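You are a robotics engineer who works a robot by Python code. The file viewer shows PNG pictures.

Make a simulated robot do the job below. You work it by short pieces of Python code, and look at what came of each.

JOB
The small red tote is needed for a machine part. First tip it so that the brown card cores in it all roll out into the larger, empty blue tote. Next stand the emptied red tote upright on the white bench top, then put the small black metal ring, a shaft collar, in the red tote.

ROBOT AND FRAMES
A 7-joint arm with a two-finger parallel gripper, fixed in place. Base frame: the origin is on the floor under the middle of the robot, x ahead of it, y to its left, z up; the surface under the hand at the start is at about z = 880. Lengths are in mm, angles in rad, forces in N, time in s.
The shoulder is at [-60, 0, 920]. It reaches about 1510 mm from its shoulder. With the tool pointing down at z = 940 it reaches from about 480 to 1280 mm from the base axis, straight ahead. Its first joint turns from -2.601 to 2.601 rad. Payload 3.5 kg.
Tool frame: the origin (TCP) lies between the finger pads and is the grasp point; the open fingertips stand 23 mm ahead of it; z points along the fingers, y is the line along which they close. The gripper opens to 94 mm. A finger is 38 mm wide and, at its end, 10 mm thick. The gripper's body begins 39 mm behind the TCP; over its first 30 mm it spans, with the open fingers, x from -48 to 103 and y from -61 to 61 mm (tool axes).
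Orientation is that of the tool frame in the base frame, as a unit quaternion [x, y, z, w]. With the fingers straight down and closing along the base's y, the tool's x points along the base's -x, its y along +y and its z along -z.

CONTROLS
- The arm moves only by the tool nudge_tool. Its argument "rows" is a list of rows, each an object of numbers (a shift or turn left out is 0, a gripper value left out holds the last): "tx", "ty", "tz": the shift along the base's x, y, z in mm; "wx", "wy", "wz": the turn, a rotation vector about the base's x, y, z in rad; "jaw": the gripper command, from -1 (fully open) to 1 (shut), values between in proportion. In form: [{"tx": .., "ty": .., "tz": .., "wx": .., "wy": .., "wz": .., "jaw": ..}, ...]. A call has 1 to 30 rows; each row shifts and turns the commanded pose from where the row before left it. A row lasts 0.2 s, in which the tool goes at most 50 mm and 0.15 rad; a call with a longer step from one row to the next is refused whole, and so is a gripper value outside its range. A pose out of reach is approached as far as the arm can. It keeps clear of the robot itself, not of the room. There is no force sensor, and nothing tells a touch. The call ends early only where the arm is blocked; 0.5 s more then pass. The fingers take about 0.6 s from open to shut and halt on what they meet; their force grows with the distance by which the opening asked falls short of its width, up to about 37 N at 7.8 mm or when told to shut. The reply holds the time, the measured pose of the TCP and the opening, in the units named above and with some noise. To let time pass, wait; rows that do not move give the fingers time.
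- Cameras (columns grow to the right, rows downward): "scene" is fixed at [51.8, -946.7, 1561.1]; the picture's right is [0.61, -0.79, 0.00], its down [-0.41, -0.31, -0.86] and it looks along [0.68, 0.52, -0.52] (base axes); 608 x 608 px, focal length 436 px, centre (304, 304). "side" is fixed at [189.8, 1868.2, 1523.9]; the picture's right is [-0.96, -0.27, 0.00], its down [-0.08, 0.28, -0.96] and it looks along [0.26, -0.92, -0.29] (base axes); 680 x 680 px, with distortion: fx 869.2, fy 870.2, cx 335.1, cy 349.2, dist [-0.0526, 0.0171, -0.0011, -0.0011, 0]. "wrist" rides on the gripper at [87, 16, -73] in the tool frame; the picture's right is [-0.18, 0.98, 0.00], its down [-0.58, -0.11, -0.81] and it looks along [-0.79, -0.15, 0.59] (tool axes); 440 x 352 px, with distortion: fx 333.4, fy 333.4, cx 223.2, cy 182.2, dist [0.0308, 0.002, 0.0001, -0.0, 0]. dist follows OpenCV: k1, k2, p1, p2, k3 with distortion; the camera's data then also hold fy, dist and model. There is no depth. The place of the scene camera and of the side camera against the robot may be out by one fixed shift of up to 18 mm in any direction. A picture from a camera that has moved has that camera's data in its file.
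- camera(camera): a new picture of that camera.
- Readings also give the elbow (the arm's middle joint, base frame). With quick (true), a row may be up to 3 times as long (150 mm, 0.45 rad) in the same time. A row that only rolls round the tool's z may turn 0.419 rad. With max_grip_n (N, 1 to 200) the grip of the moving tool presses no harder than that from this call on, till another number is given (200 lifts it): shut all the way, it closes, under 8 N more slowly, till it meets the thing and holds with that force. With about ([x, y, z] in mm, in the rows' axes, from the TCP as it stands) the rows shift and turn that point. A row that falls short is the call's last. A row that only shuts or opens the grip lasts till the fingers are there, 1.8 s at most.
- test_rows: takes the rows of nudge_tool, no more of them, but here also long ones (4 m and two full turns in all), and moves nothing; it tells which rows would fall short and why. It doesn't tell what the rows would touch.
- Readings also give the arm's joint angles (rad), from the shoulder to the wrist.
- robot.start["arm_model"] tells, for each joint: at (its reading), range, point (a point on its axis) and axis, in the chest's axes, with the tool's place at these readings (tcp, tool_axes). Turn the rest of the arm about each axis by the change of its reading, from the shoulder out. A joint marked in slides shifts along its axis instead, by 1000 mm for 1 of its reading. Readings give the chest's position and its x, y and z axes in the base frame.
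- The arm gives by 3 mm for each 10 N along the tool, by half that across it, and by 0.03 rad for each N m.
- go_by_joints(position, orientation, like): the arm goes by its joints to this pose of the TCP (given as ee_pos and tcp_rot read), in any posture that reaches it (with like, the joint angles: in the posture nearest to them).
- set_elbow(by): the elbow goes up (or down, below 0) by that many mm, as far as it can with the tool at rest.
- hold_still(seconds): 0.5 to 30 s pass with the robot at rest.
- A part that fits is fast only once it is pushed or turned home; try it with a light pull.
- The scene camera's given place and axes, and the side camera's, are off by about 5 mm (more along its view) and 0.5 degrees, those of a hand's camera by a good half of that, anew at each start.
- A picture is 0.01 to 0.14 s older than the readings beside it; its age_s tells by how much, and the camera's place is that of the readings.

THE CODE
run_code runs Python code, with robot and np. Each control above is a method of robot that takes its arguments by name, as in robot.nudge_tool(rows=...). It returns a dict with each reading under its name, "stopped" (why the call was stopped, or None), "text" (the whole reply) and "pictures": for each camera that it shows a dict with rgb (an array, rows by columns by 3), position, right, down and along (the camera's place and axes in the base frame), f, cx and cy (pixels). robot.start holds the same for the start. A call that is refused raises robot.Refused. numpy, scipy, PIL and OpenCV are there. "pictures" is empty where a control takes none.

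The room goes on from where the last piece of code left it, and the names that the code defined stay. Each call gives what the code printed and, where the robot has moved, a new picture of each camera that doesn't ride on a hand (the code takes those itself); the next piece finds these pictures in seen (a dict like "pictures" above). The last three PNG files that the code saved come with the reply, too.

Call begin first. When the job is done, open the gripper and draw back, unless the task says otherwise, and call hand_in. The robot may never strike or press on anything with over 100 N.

Request:
begin()

```text
The code runs in /workdir/runs/start0.
t: 0.0
ee_pos: [577.5, -933.2, 1228.2]
tcp_rot: [0.0, 1.0, 0.0, 0.0]
finger_gap: 93.9
joint angles: [0.97, 1.976, 0.358, 0.33, 0.0, -1.974, -0.97]
elbow: [524.0, -856.3, 1363.1]
chest position: [-59.5, -1.5, 919.1]
chest axes: [[1.0, -0.0002, 0.0003], [0.0002, 1.0, 0.0014], [-0.0003, -0.0014, 1.0]]
at 0 s; pictures: scene, side
```

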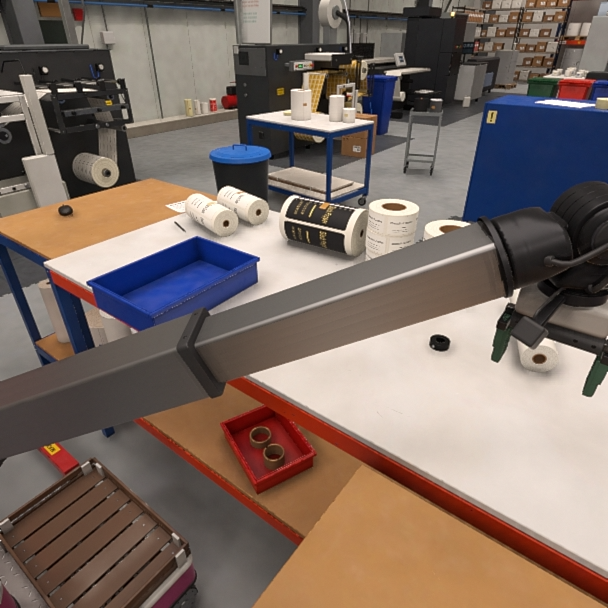

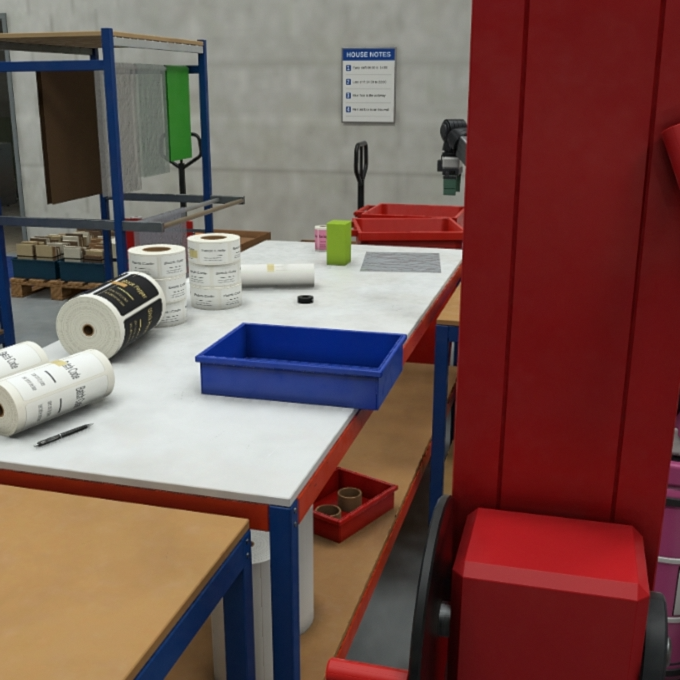

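```python
import pprint
from PIL import Image
s=robot.start
for k,v in s.items():
    if k!='pictures': print(k, v)
for c,p in s['pictures'].items():
    print(c,{k:v for k,v in p.items() if k!='rgb'})
def save(rgb,name,box=None,scale=1):
    im=Image.fromarray(np.asarray(rgb).astype(np.uint8))
    if box: im=im.crop(box)
    if scale!=1: im=im.resize((int(im.width*scale),int(im.height*scale)),Image.LANCZOS)
    im.save(name)
save(s['pictures']['scene']['rgb'],'a.png',(180,360,360,540),5)
save(s['pictures']['side']['rgb'],'b.png',(270,430,450,610),5)
w=robot.camera(camera='wrist')
print({k:v for k,v in w['pictures']['wrist'].items() if k!='rgb'})
save(w['pictures']['wrist']['rgb'],'c.png',None,2)
```

```text
stopped None
text t: 0.0
ee_pos: [577.5, -933.2, 1228.2]
tcp_rot: [0.0, 1.0, 0.0, 0.0]
finger_gap: 93.9
joint angles: [0.97, 1.976, 0.358, 0.33, 0.0, -1.974, -0.97]
elbow: [524.0, -856.3, 1363.1]
chest position: [-59.5, -1.5, 919.1]
chest axes: [[1.0, -0.0002, 0.0003], [0.0002, 1.0, 0.0014], [-0.0003, -0.0014, 1.0]]
t 0.0
ee_pos [577.5, -933.2, 1228.2]
tcp_rot [0.0, 1.0, 0.0, 0.0]
finger_gap 93.9
joint angles [0.97, 1.976, 0.358, 0.33, 0.0, -1.974, -0.97]
elbow [524.0, -856.3, 1363.1]
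chest position [-59.5, -1.5, 919.1]
chest axes [[1.0, -0.0002, 0.0003], [0.0002, 1.0, 0.0014], [-0.0003, -0.0014, 1.0]]
arm_model {'at': [0.97075, 1.97501, 0.35797, 0.33074, -0.00035, -1.97467, -0.97058], 'range': [[-2.56563, 2.56563], [0.66323, 2.40855], [0.0, 0.40143], [0.0, 0.40143], [-2.86234, 2.86234], [-2.00713, 2.00713], [-3.00197, 3.00197]], 'point': [[0.2, 1.1, -129.1], [0.3, 1.3, 0.9], [404.2, -588.6, 307.6], [586.3, -854.6, 445.9], [586.3, -854.6, 445.9], [638.3, -930.4, 485.3], [638.2, -930.5, 420.3]], 'axis': [[-0.0003, -0.0014, -1.0], [-0.8253, -0.5646, 0.001], [0.5192, -0.7583, 0.3942], [0.5192, -0.7583, 0.3942], [0.5192, -0.7583, 0.3942], [-0.8254, -0.5645, 0.0013], [-0.0003, -0.0019, -1.0]], 'slides': [False, False, True, True, False, False, False], 'tcp': [638.2, -930.7, 313.3], 'tool_axes': [[-1.0, 0.0003, 0.0003], [0.0003, 1.0, -0.0019], [-0.0003, -0.0019, -1.0]]}
scene {'position': array([  51.8, -946.7, 1561.1]), 'right': array([ 0.6098, -0.7926,  0.    ]), 'down': array([-0.409 , -0.3147, -0.8566]), 'along': array([ 0.6789,  0.5223, -0.516 ]), 'f': 435.5, 'cx': 304.0, 'cy': 304.0, 'age_s': 0.139}
wrist {'position': array([ 491. , -917.3, 1303. ]), 'right': array([1.841e-01, 9.829e-01, 4.000e-04]), 'down': array([ 0.5809, -0.1091,  0.8067]), 'along': array([ 0.7929, -0.1482, -0.591 ]), 'f': 333.4, 'cx': 223.2, 'cy': 182.2, 'fy': 333.4, 'dist': array([ 0.0308,  0.002 ,  0.0001, -0.    ,  0.    ]), 'model': 'radial', 'age_s': 0.113}
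side {'position': array([ 189.8, 1868.2, 1523.9]), 'right': array([-0.9633, -0.2683,  0.    ]), 'down': array([-0.0782,  0.2807, -0.9566]), 'along': array([ 0.2566, -0.9215, -0.2914]), 'f': 869.2, 'cx': 335.1, 'cy': 349.2, 'fy': 870.2, 'dist': array([-0.0526,  0.0171, -0.0011, -0.0011,  0.    ]), 'model': 'radial', 'age_s': 0.131}
{'position': array([ 491. , -917.3, 1303. ]), 'right': array([1.841e-01, 9.829e-01, 4.000e-04]), 'down': array([ 0.5809, -0.1091,  0.8067]), 'along': array([ 0.7929, -0.1482, -0.591 ]), 'f': 333.4, 'cx': 223.2, 'cy': 182.2, 'fy': 333.4, 'dist': array([ 0.0308,  0.002 ,  0.0001, -0.    ,  0.    ]), 'model': 'radial', 'age_s': 0.113}
at 0 s; pictures: a.png, b.png, c.png
```

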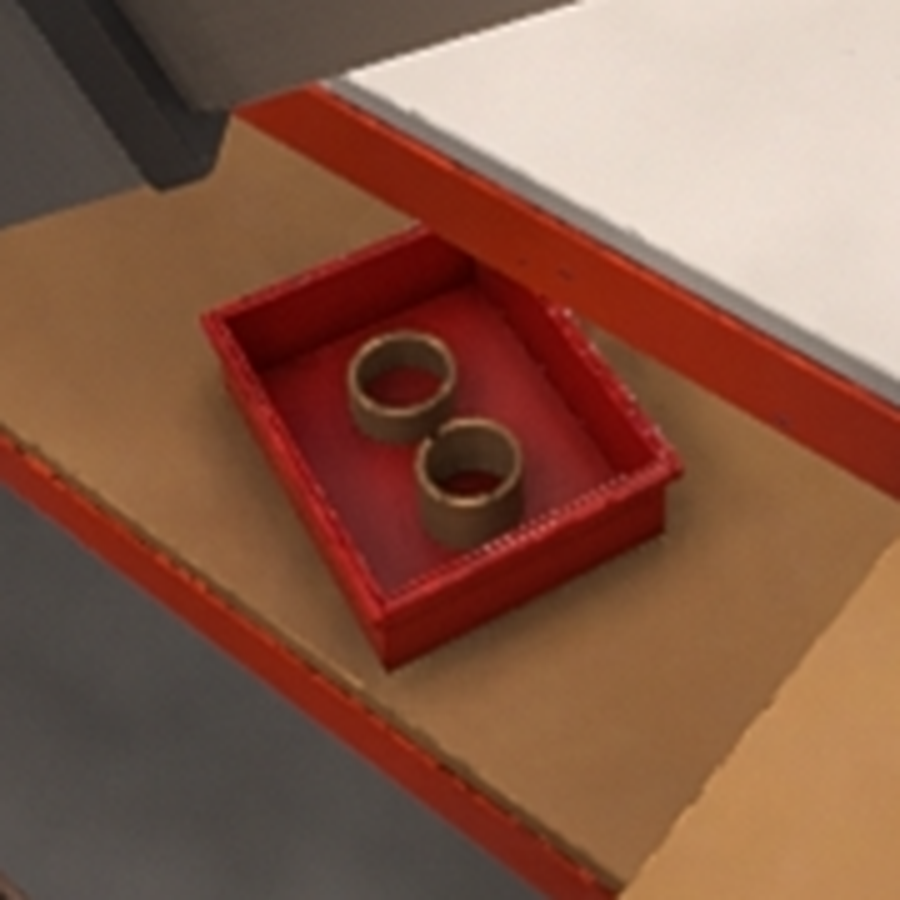

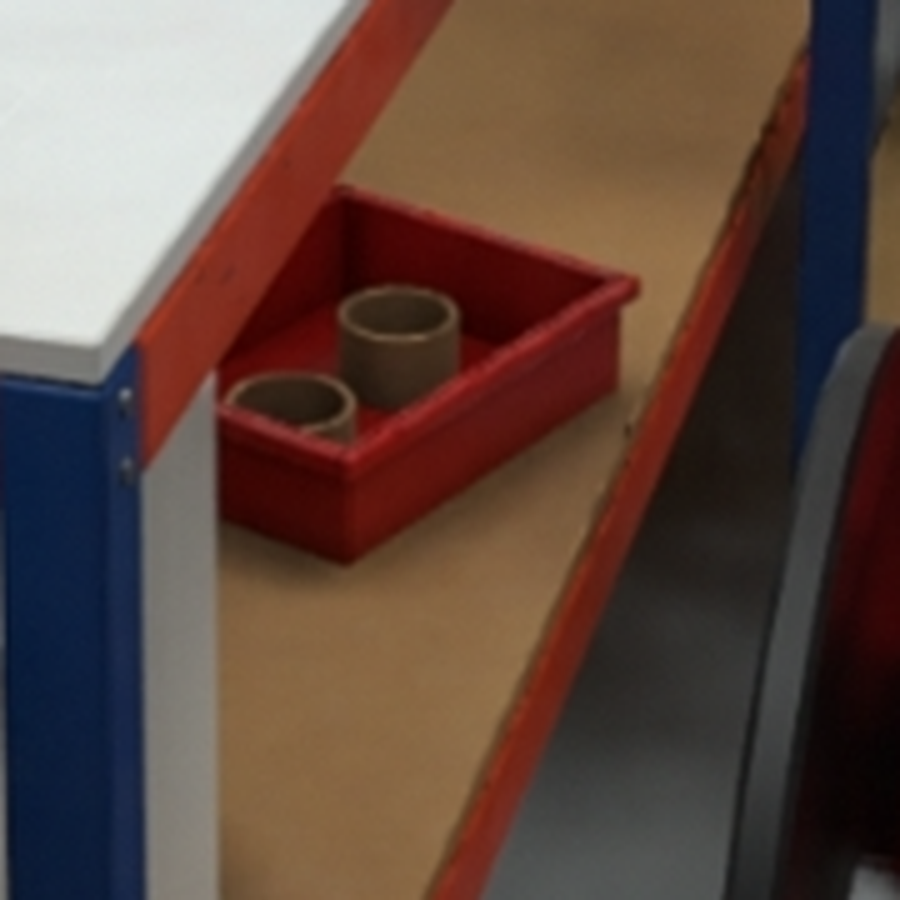

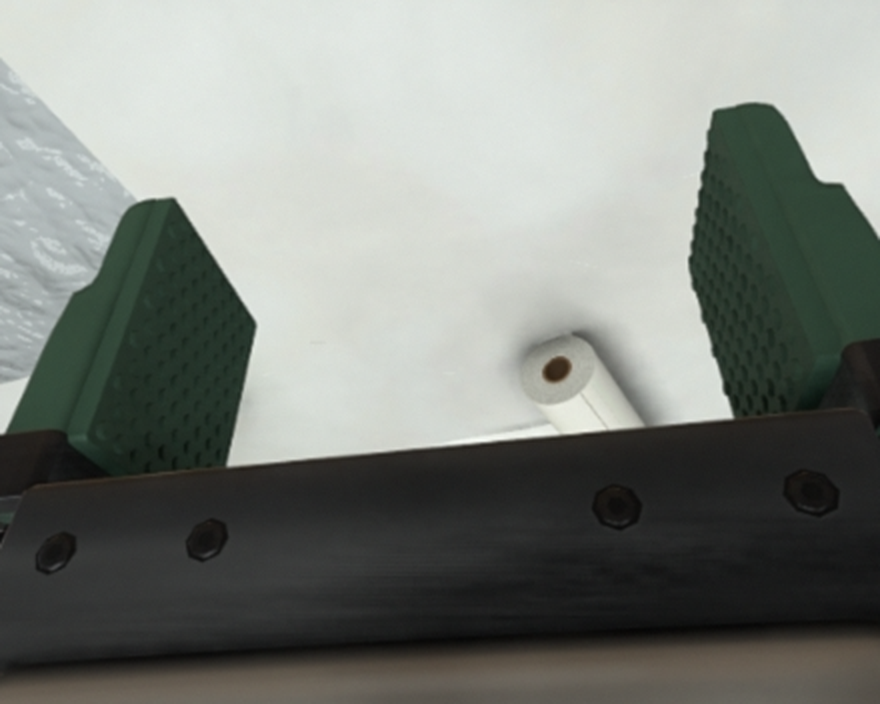

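```python
import cv2
from scipy.spatial.transform import Rotation as R
np.set_printoptions(precision=3,suppress=True,linewidth=150)
def Kd(p):
    K=np.array([[p['f'],0,p['cx']],[0,p.get('fy',p['f']),p['cy']],[0,0,1.]])
    return K,np.array(p.get('dist',np.zeros(5)),float)
def ray(p,uv):
    K,d=Kd(p)
    n=cv2.undistortPoints(np.array([[uv]],float),K,d)[0,0]
    v=n[0]*np.array(p['right'])+n[1]*np.array(p['down'])+np.array(p['along'])
    return np.array(p['position'],float),v/np.linalg.norm(v)
def proj(p,X):
    K,d=Kd(p)
    M=np.array([p['right'],p['down'],p['along']])
    Xc=(np.atleast_2d(X)-p['position'])@M.T
    return cv2.projectPoints(Xc.astype(float),np.zeros(3),np.zeros(3),K,d)[0][:,0].squeeze()
def tri(*obs):
    A=np.zeros((3,3));b=np.zeros(3);rs=[]
    for p,uv in obs:
        o,v=ray(p,uv);M=np.eye(3)-np.outer(v,v);A+=M;b+=M@o;rs.append((o,M))
    X=np.linalg.solve(A,b)
    return X,[round(float(np.linalg.norm(M@(X-o))),1) for o,M in rs]
def onz(p,uv,z):
    o,v=ray(p,uv);return o+v*(z-o[2])/v[2]
S0=s['pictures']['scene'];D0=s['pictures']['side']
print('red L',tri((S0,(220.6,423.6)),(D0,(339.6,522.4))))
print('red F',tri((S0,(256.6,482.4)),(D0,(398,486))))
print('red R',tri((S0,(317,454)),(D0,(338,467))))
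print('red F bot',tri((S0,(257.6,493.4)),(D0,(393.6,508))))
print('core1 top',tri((S0,(260.6,435.2)),(D0,(328,510.4))))
print('core2 top',tri((S0,(274,452.4)),(D0,(349.8,492.4))))
print('collar',tri((S0,(439.5,341)),(D0,(305,298))))
print('bench corner',tri((S0,(44,263)),(D0,(291,501))))
print('blue a',tri((S0,(88,282)),(D0,(381,371))))
print('blue b',tri((S0,(195,236)),(D0,(196,357))))
print('blue c',tri((S0,(260,258)),(D0,(243,323))))
for uv in [(44,263),(245,377),(400,461),(608,574)]: print('edge',onz(S0,uv,880))
for uv in [(291,501),(360,410),(430,305),(462,252)]: print('edge',onz(D0,uv,880))
save(S0['rgb'],'a.png',(0,150,304,400),3.5)
save(D0['rgb'],'b.png',(150,200,480,440),3.2)
save(S0['rgb'],'c.png',(0,304,400,608),2.6)
```

```text
red L (array([719.229, -73.394, 444.199]), [1.1, 1.1])
red F (array([ 620.955, -328.781,  442.71 ]), [4.4, 4.4])
red R (array([ 816.795, -408.454,  441.29 ]), [2.5, 2.5])
red F bot (array([ 629.623, -320.601,  375.993]), [3.4, 3.4])
core1 top (array([ 785.722, -193.875,  409.646]), [1.9, 1.9])
core2 top (array([ 748.71 , -286.822,  424.964]), [2.3, 2.3])
collar (array([ 996.047, -663.697,  887.52 ]), [5.6, 5.6])
bench corner (array([602.979, 657.498, 878.605]), [2.1, 2.1])
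blue a (array([550.84 , 224.763, 966.13 ]), [0.6, 0.6])
blue b (array([956.343, 236.955, 969.34 ]), [4.9, 4.9])
blue c (array([966.371, -63.64 , 965.602]), [5.3, 5.3])
edge [604.598 657.069 880.   ]
edge [ 596.741 -350.955  880.   ]
edge [ 601.658 -753.362  880.   ]
edge [  605.358 -1093.76    880.   ]
edge [599.559 662.51  880.   ]
edge [591.507 233.515 880.   ]
edge [ 601.657 -691.368  880.   ]
edge [  624.267 -1596.494   880.   ]
at 0 s; pictures: a.png, b.png, c.png
```

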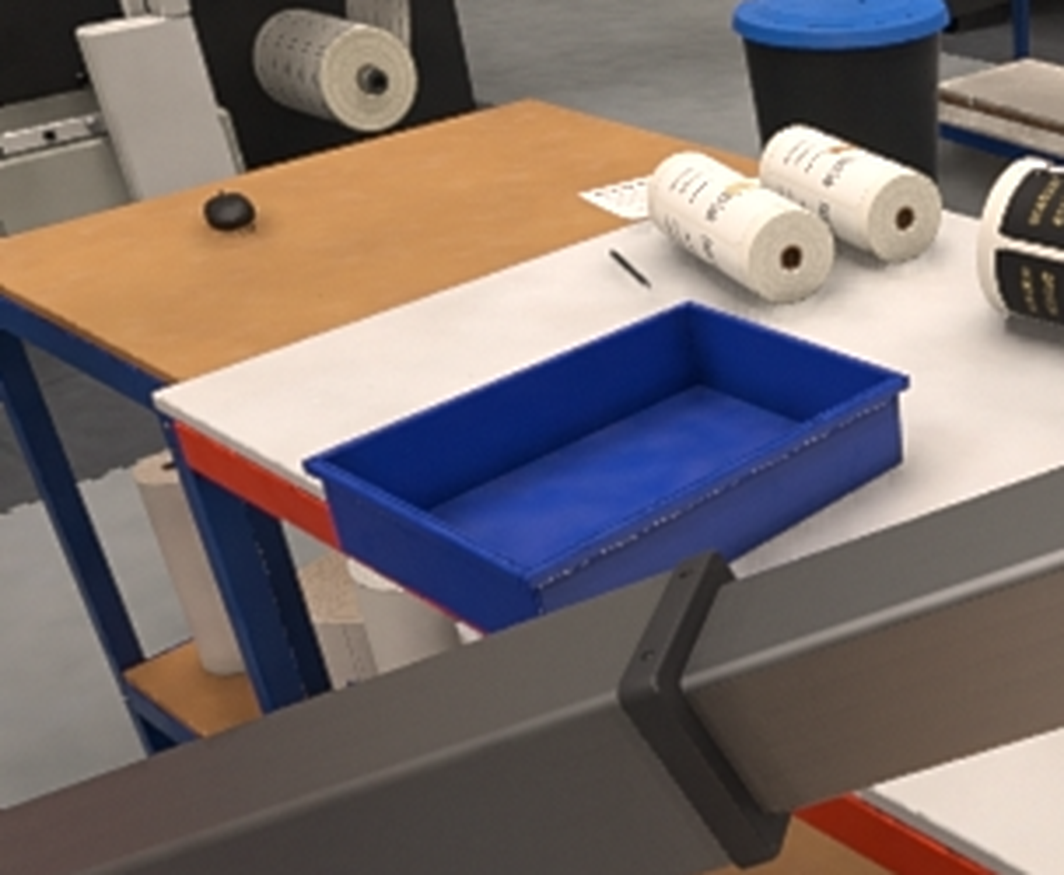

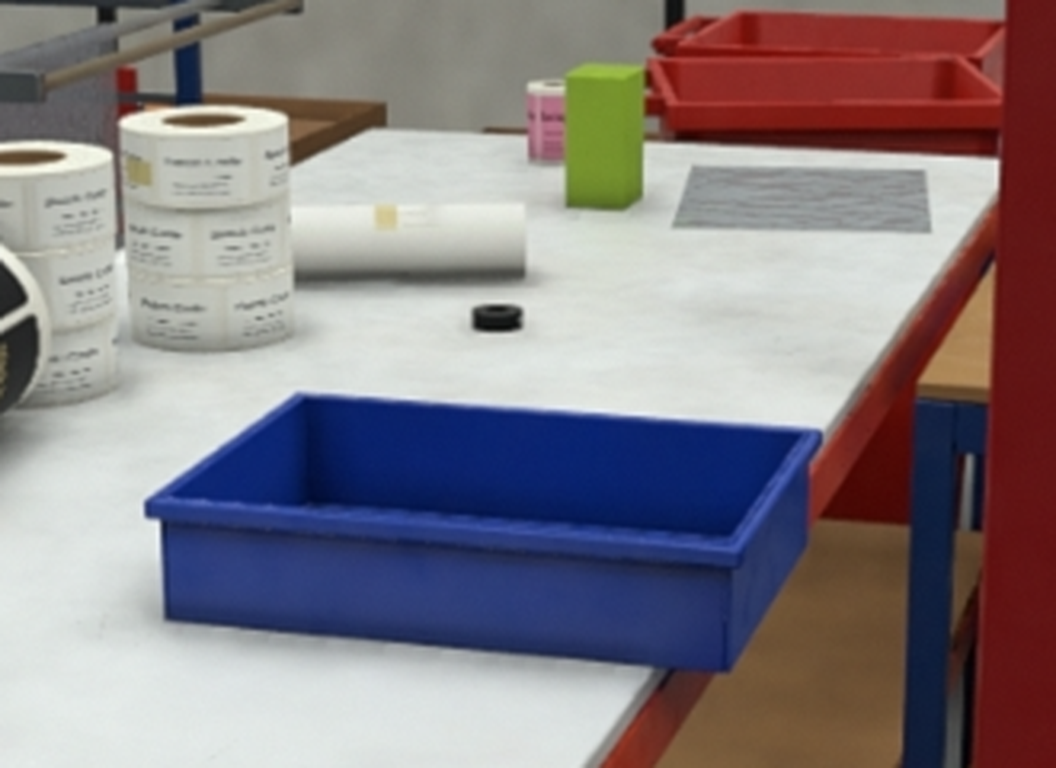

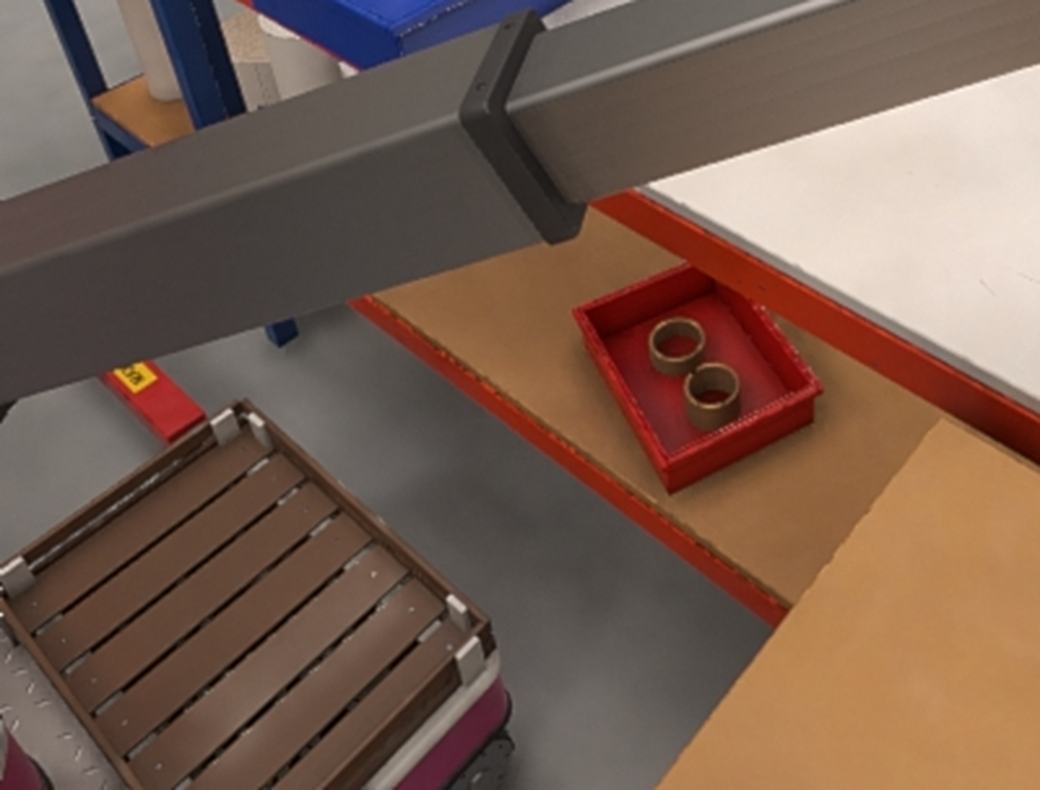

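```python
print('brown corner',tri((S0,(362,465)),(D0,(437,320))))
AM=s['arm_model'];CH=np.array(s['chest position'])
def fk(q):
    pts=[np.array(p,float) for p in AM['point']];ax=[np.array(a,float)/np.linalg.norm(a) for a in AM['axis']]
    tcp=np.array(AM['tcp'],float);T=np.array(AM['tool_axes']).T
    for i in range(7):
        d=q[i]-AM['at'][i]
        if AM['slides'][i]:
            for j in range(i+1,7): pts[j]=pts[j]+ax[i]*1000*d
            tcp=tcp+ax[i]*1000*d
        else:
            r=R.from_rotvec(ax[i]*d)
            for j in range(i+1,7): pts[j]=pts[i]+r.apply(pts[j]-pts[i]);ax[j]=r.apply(ax[j])
            tcp=pts[i]+r.apply(tcp-pts[i]);T=r.as_matrix()@T
    return tcp+CH,T,[p+CH for p in pts]
cur=dict(s)
def st(r):
    global cur
    cur=r
    return r
def P(): return np.array(cur['ee_pos'],float)
def Q(): return R.from_quat(cur['tcp_rot'])
def show(r=None):
    r=r or cur
    print('t',r['t'],'pos',r['ee_pos'],'rot',r['tcp_rot'],'gap',r['finger_gap'],'q',r['joint angles'],'stopped',r['stopped'])
DOWN=R.from_quat([0,1,0,0])
def yaw(deg): return R.from_euler('z',deg,degrees=True)*DOWN
def mkrows(p0,r0,p1,r1,step=30,ang=0.1,ease=True):
    dp=np.array(p1,float)-p0; w=(r1*r0.inv()).as_rotvec()
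    n=max(1,int(np.ceil(max(np.linalg.norm(dp)/step,np.linalg.norm(w)/ang))))
    wts=np.ones(n)
    if ease and n>=3: wts=np.r_[0.33,0.67,np.ones(n-2),0.67,0.33]
    wts/=wts.sum()
    return [dict(tx=dp[0]*k,ty=dp[1]*k,tz=dp[2]*k,wx=w[0]*k,wy=w[1]*k,wz=w[2]*k) for k in map(float,wts)]
def run(rows,**kw):
    rows=[{k:float(v) for k,v in r.items()} for r in rows]
    for i in range(0,len(rows),30):
        r=st(robot.nudge_tool(rows=rows[i:i+30],**kw))
        if r['stopped']: print('STOPPED',r['text']);return False
    return True
def move(p,r=None,step=30,ang=0.1,**kw):
    r=r if r is not None else Q()
    ok=run(mkrows(P(),Q(),p,r,step,ang),**kw)
    show();return ok
def test(wps):
    p,r=P(),Q();rows=[]
    for p1,r1 in wps:
        dp=np.array(p1,float)-p;w=(r1*r.inv()).as_rotvec()
        rows.append(dict(zip(['tx','ty','tz','wx','wy','wz'],map(float,np.r_[dp,w]))));p,r=np.array(p1,float),r1
    print(robot.test_rows(rows=rows)['text'])
def cam(c='wrist'):
    return robot.camera(camera=c)['pictures'][c]
test([([560,-450,1060],DOWN),([420,-400,1000],DOWN),([420,-300,700],DOWN)])
move([560,-500,1070],DOWN,step=40)
W1=cam();save(W1['rgb'],'c.png',None,2)
```

```text
brown corner (array([ 579.147, -685.754,  836.902]), [1.8, 1.8])
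would fall short: row 1, 2 (row 1: the arm would meet the robot's body; short by 54.0 mm and 0.0 rad; another posture of the arm reaches the last pose)
t 3.8 pos [559.7, -499.4, 1072.3] rot [0.0, 1.0, 0.001, 0.0] gap 93.9 q [0.679, 1.96, 0.171, 0.148, 0.002, -1.96, -0.677] stopped None
at 4 s; pictures: scene, side, c.png
```

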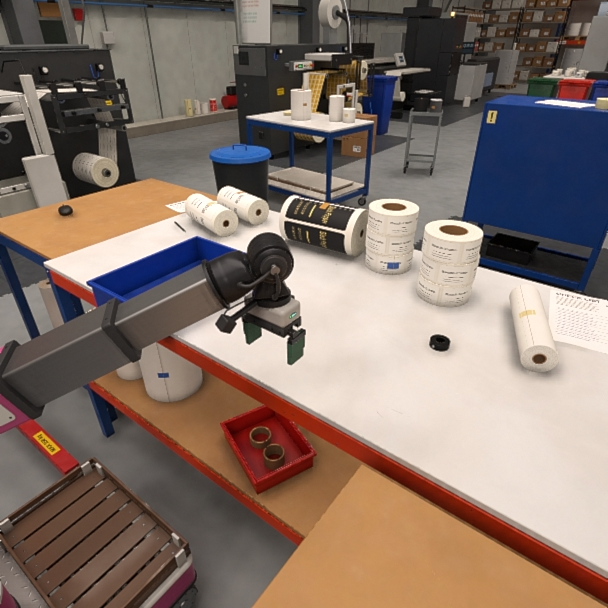

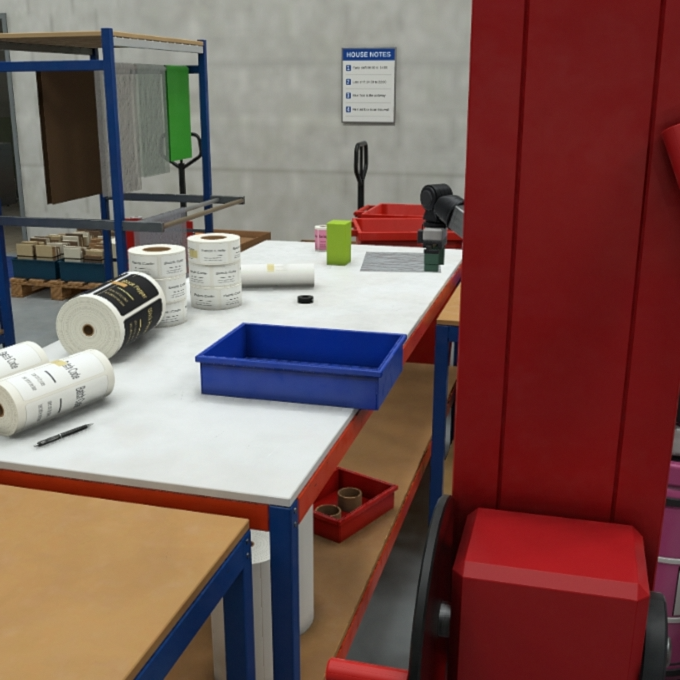

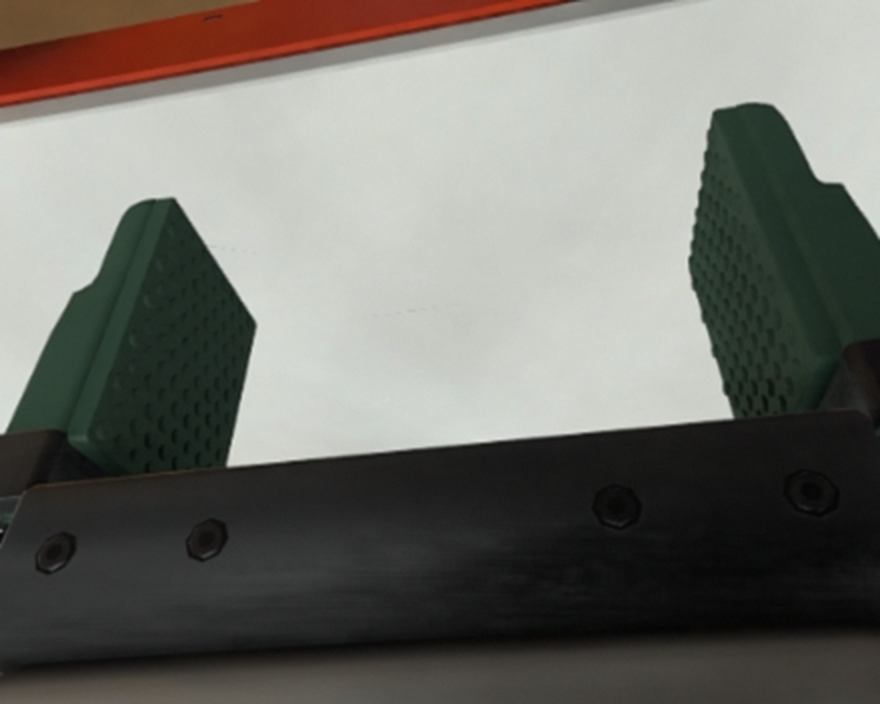

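```python
S1=seen['scene'];D1=seen['side']
save(S1['rgb'],'a.png',(180,210,340,380),6)
for nm,wps in [
 ('a',[([560,-450,1060],DOWN)]),
 ('b',[([420,-400,1000],DOWN)]),
 ('b2',[([420,-400,1000],yaw(-90))]),
 ('b3',[([420,-400,1000],yaw(90))]),
 ('c',[([480,-450,950],DOWN),([420,-400,900],DOWN)]),
 ('d',[([480,-450,950],DOWN),([480,-450,700],DOWN),([420,-300,700],DOWN)]),
 ('e',[([480,-450,950],DOWN),([480,-450,700],DOWN),([480,-300,550],DOWN),([670,-200,420],DOWN)]),
 ]:
    print(nm,end=' ');test(wps)
print(robot.test_rows(rows=[{'tx':-100}]))
```

```text
a would fall short: row 1 (row 1: the arm would meet the robot's body; short by 46.0 mm and 0.0 rad; no clear posture reaches the last pose from here; it does with the tool turned by [-0.262, 0.0, 0.0] rad about the base axes)
b every row is in reach
b2 would fall short: row 1 (row 1: the arm would meet the robot's body; short by 186.0 mm and 1.571 rad; another posture of the arm reaches the last pose)
b3 every row is in reach
c every row is in reach
d every row is in reach
e every row is in reach
{'stopped': None, 'text': 'every row is in reach', 'every row is in reach': '', 'pictures': {}}
at 4 s; pictures: scene, side, a.png
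```

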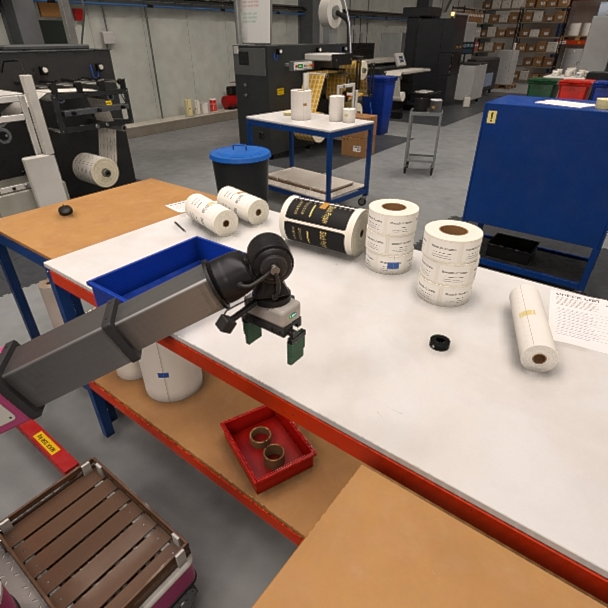

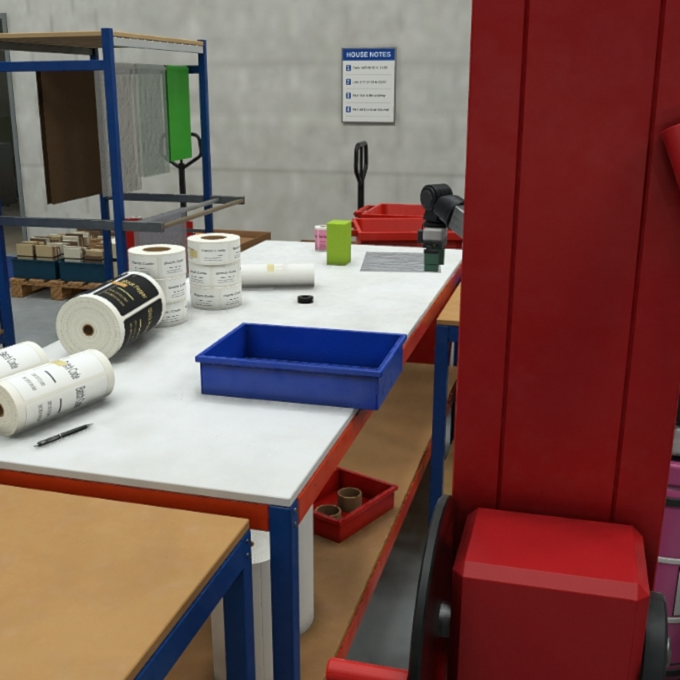

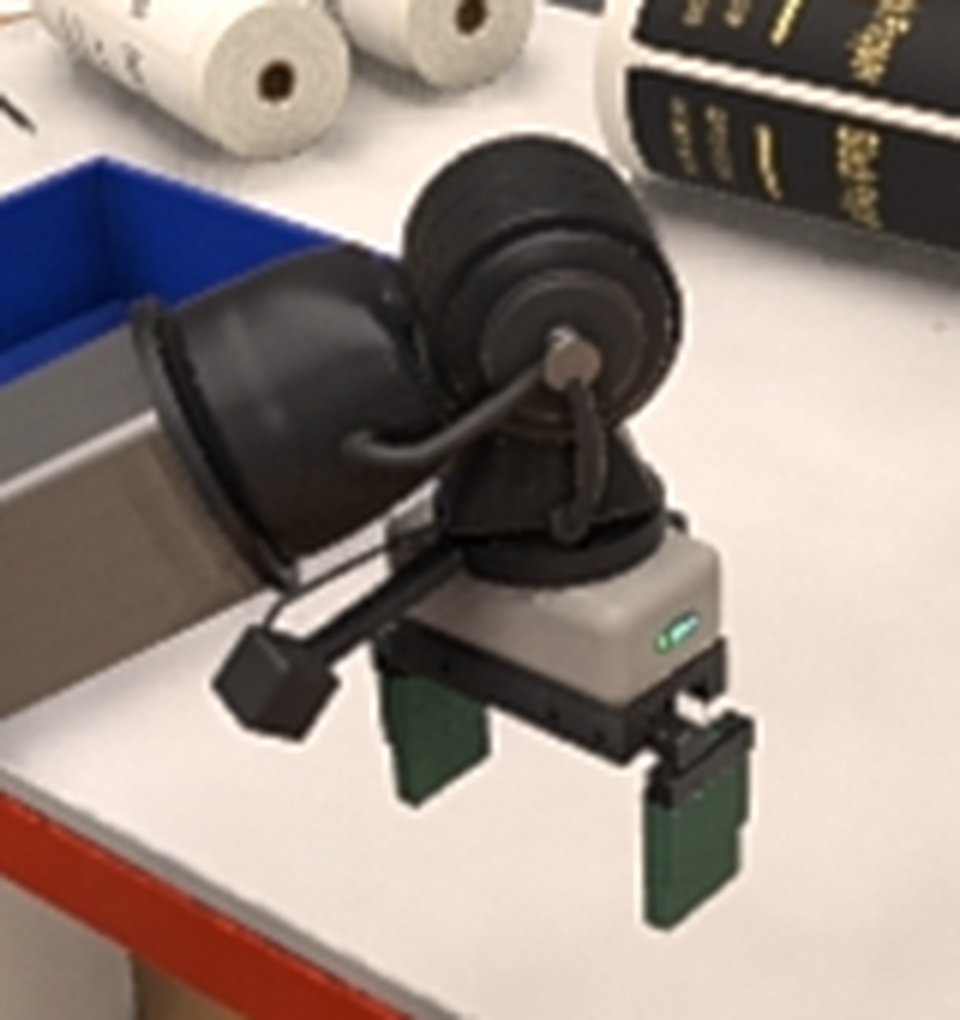

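```python
move([470,-420,950],DOWN,step=35)
move([460,-330,740],yaw(20),step=35)
W2=cam();save(W2['rgb'],'b.png',None,2.5)
move([470,-200,680],yaw(5),step=35)
W3=cam();save(W3['rgb'],'c.png',None,2.5)
```

```text
t 5.6 pos [469.9, -420.5, 951.5] rot [0.0, 1.0, 0.001, 0.001] gap 93.9 q [0.67, 1.862, 0.094, 0.072, 0.0, -1.862, -0.67] stopped None
t 7.9 pos [459.7, -331.0, 737.7] rot [-0.175, 0.985, -0.002, 0.0] gap 93.9 q [0.564, 1.557, 0.049, 0.028, -0.003, -1.555, -0.915] stopped None
t 9.7 pos [470.5, -198.7, 681.0] rot [-0.04, 0.999, -0.001, -0.001] gap 93.9 q [0.358, 1.454, 0.026, 0.005, -0.003, -1.456, -0.438] stopped None
at 10 s; pictures: scene, side, b.png, c.png
```

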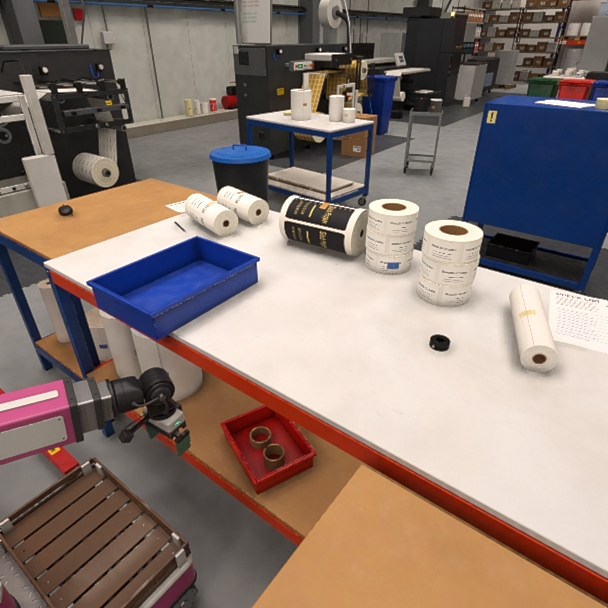

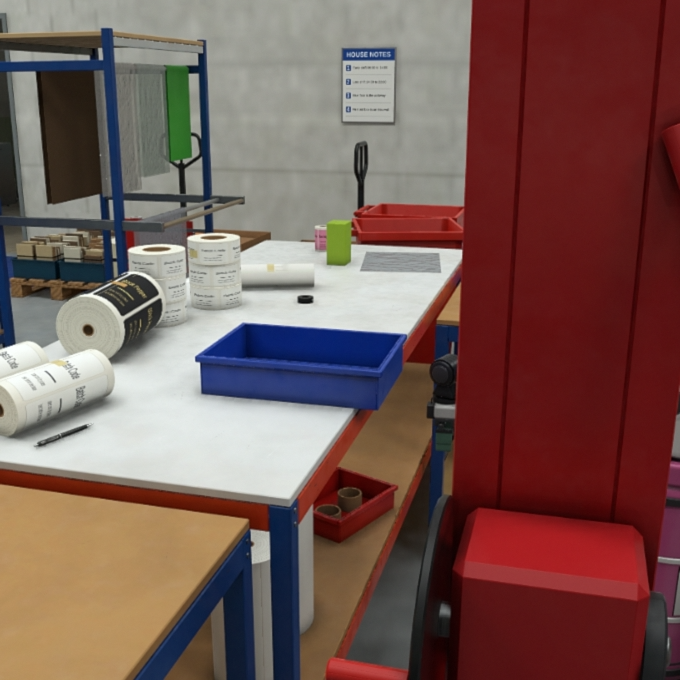

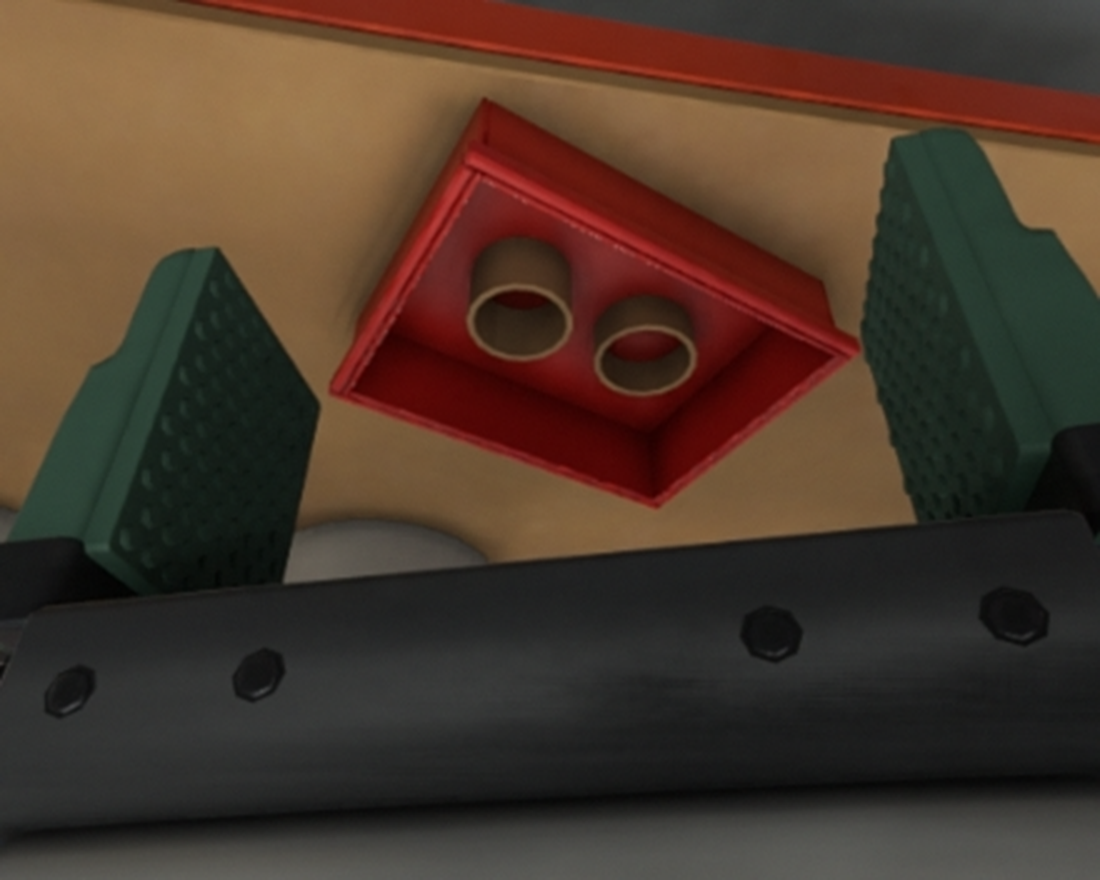

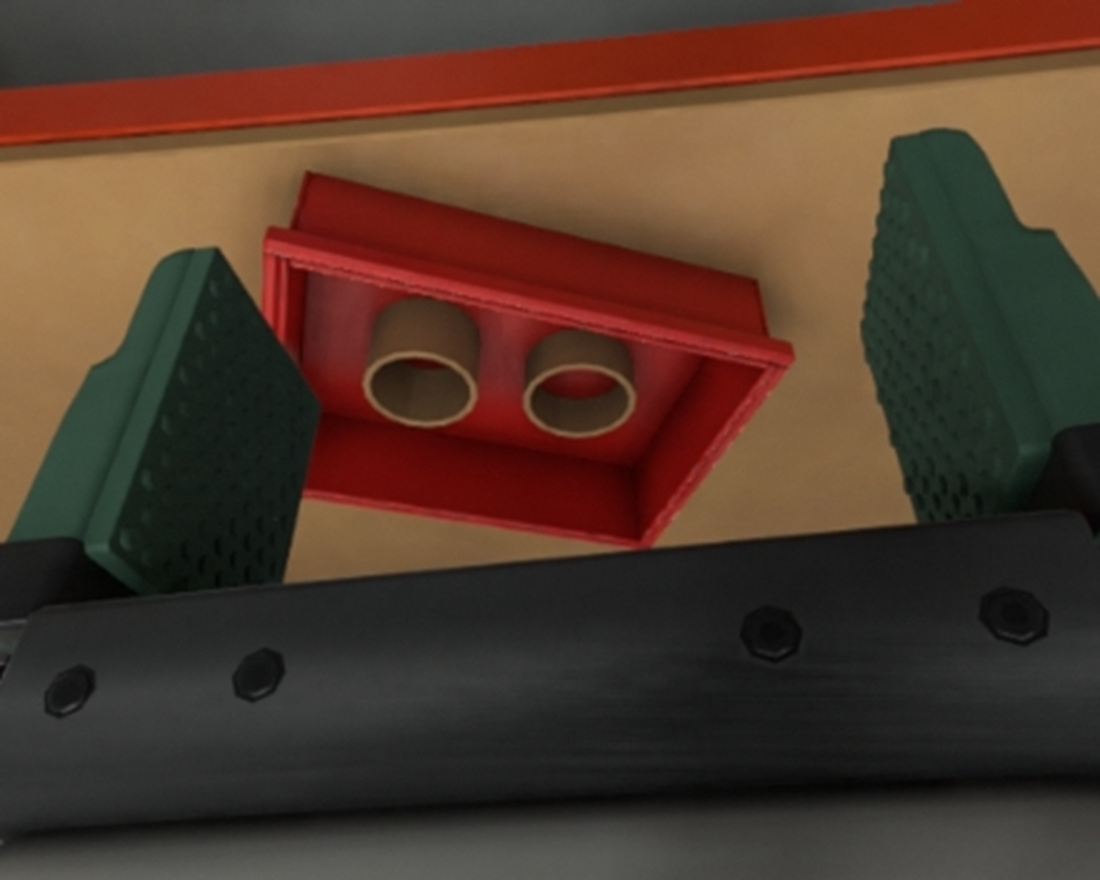

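```python
def u(x,y,s=2.5,o=(0,0)): return ((x+0.5)/s-0.5+o[0],(y+0.5)/s-0.5+o[1])
for nm,a,b,c in [('F',(466,160),(266,240),(256.6,482.4)),('L',(860,349),(794,358),(220.6,423.6)),('B',(657,507),(648,549),None),('Fb',(485,98),(308,172),(257.6,493.4)),('Lb',(823,281),(756,280),None),('c2',(520,322),(420,388),(274,452.4)),('c1',(646,360),(580,400),(260.6,435.2)),('Bin',(650,432),(636,466),None)]:
    print(nm,tri((W2,u(*a)),(W3,u(*b))), tri((W2,u(*a)),(W3,u(*b)),(S0,c)) if c else '')
print('R',tri((W2,u(331,388)),(S0,(317,454)),(D0,(338,467))))
def onx(p,uv,x):
    o,v=ray(p,uv);return o+v*(x-o[0])/v[0]
print('beam bottom',onx(S0,(180+430/5,360+228/5),603),onx(S0,(360,360+497/5),603),onx(D0,(270+143/5,430+470/5),603))
print('shelf edge',onx(W3,u(550,110),603),onx(W3,u(550,60),603))
S2=seen['scene']
save(W3['rgb'],'a.png',(90,55,330,230),4.5)
save(S2['rgb'],'b.png',(0,340,240,608),4)
for z in (300,400,500): print([onz(S2,uv,z) for uv in [(94,459),(189,545)]])
```

```text
F (array([ 618.271, -348.808,  452.268]), [2.9, 2.9]) (array([ 610.523, -344.451,  465.709]), [4.1, 5.1, 4.2])
L (array([ 707.299, -104.09 ,  460.657]), [0.7, 0.7]) (array([ 697.705, -106.135,  473.648]), [6.1, 2.6, 8.2])
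B (array([ 889.351, -181.758,  465.3  ]), [0.4, 0.4]) 
Fb (array([ 622.714, -342.26 ,  392.717]), [1.0, 1.0]) (array([ 615.762, -338.808,  406.212]), [3.4, 3.1, 3.2])
Lb (array([ 709.733, -114.63 ,  399.054]), [0.2, 0.2]) 
c2 (array([ 735.458, -307.688,  441.094]), [1.1, 1.1]) (array([ 730.926, -305.4  ,  448.953]), [2.9, 3.9, 5.9])
c1 (array([ 770.415, -218.438,  427.589]), [0.6, 0.6]) (array([ 765.227, -217.249,  435.912]), [3.6, 3.7, 6.7])
Bin (array([ 876.612, -186.506,  403.295]), [0.3, 0.3]) 
R (array([ 816.484, -415.998,  442.227]), [8.5, 6.9, 5.4])
beam bottom [ 603.    -408.215  817.01 ] [ 603.    -668.934  820.304] [603.    614.499 812.968]
shelf edge [ 603.    -218.268  388.428] [ 603.    -218.709  343.98 ]
[array([419.408, 270.792, 300.   ]), array([ 423.161, -236.626,  300.   ])]
[array([390.258, 174.25 , 400.   ]), array([ 393.714, -292.932,  400.   ])]
[array([361.109,  77.708, 500.   ]), array([ 364.266, -349.238,  500.   ])]
at 10 s; pictures: a.png, b.png
```

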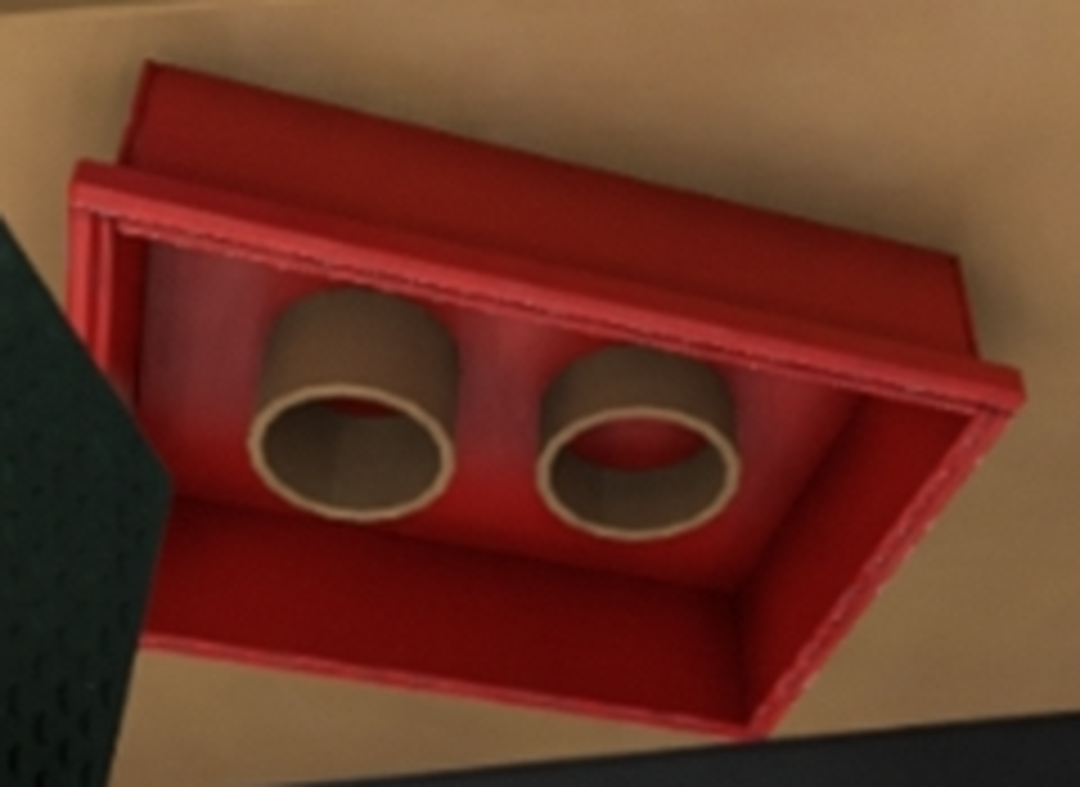

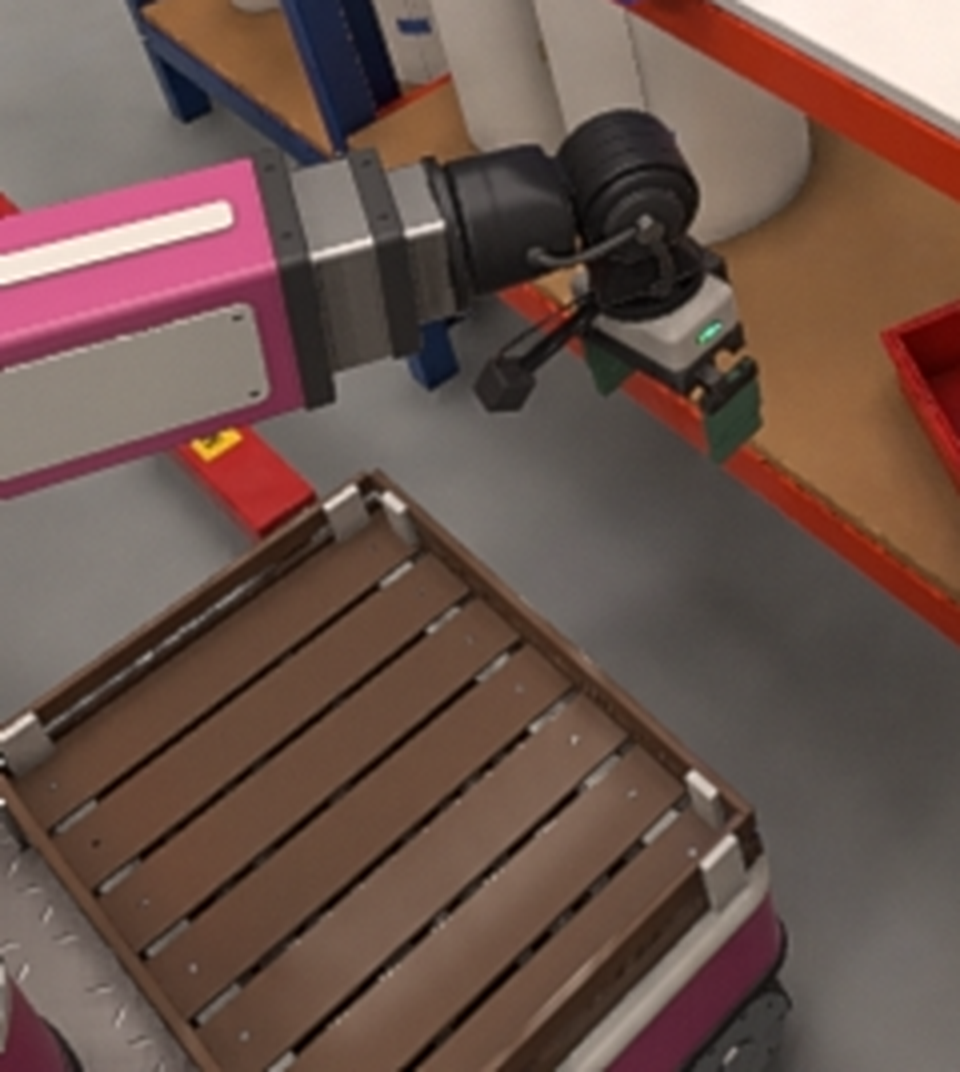

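```python
test([([500,-430,570],yaw(40)),([540,-100,560],yaw(-40)),([680,-60,570],yaw(-95))])
move([500,-430,570],yaw(40),step=35,ang=0.12)
W4=cam();save(W4['rgb'],'a.png',None,2.5);S4=cam('scene');p4=dict(cur)
move([540,-80,570],yaw(-35),step=35,ang=0.12)
W5=cam();save(W5['rgb'],'b.png',None,2.5);S5=cam('scene');p5=dict(cur)
```

```text
every row is in reach
t 12.0 pos [500.9, -430.7, 570.0] rot [-0.343, 0.939, 0.001, 0.002] gap 93.9 q [0.654, 1.326, 0.103, 0.084, 0.005, -1.325, -1.358] stopped None
t 15.0 pos [540.2, -79.7, 568.9] rot [0.3, 0.954, 0.001, -0.001] gap 93.9 q [0.131, 1.286, 0.054, 0.037, 0.0, -1.29, 0.478] stopped None
at 15 s; pictures: scene, side, a.png, b.png
```

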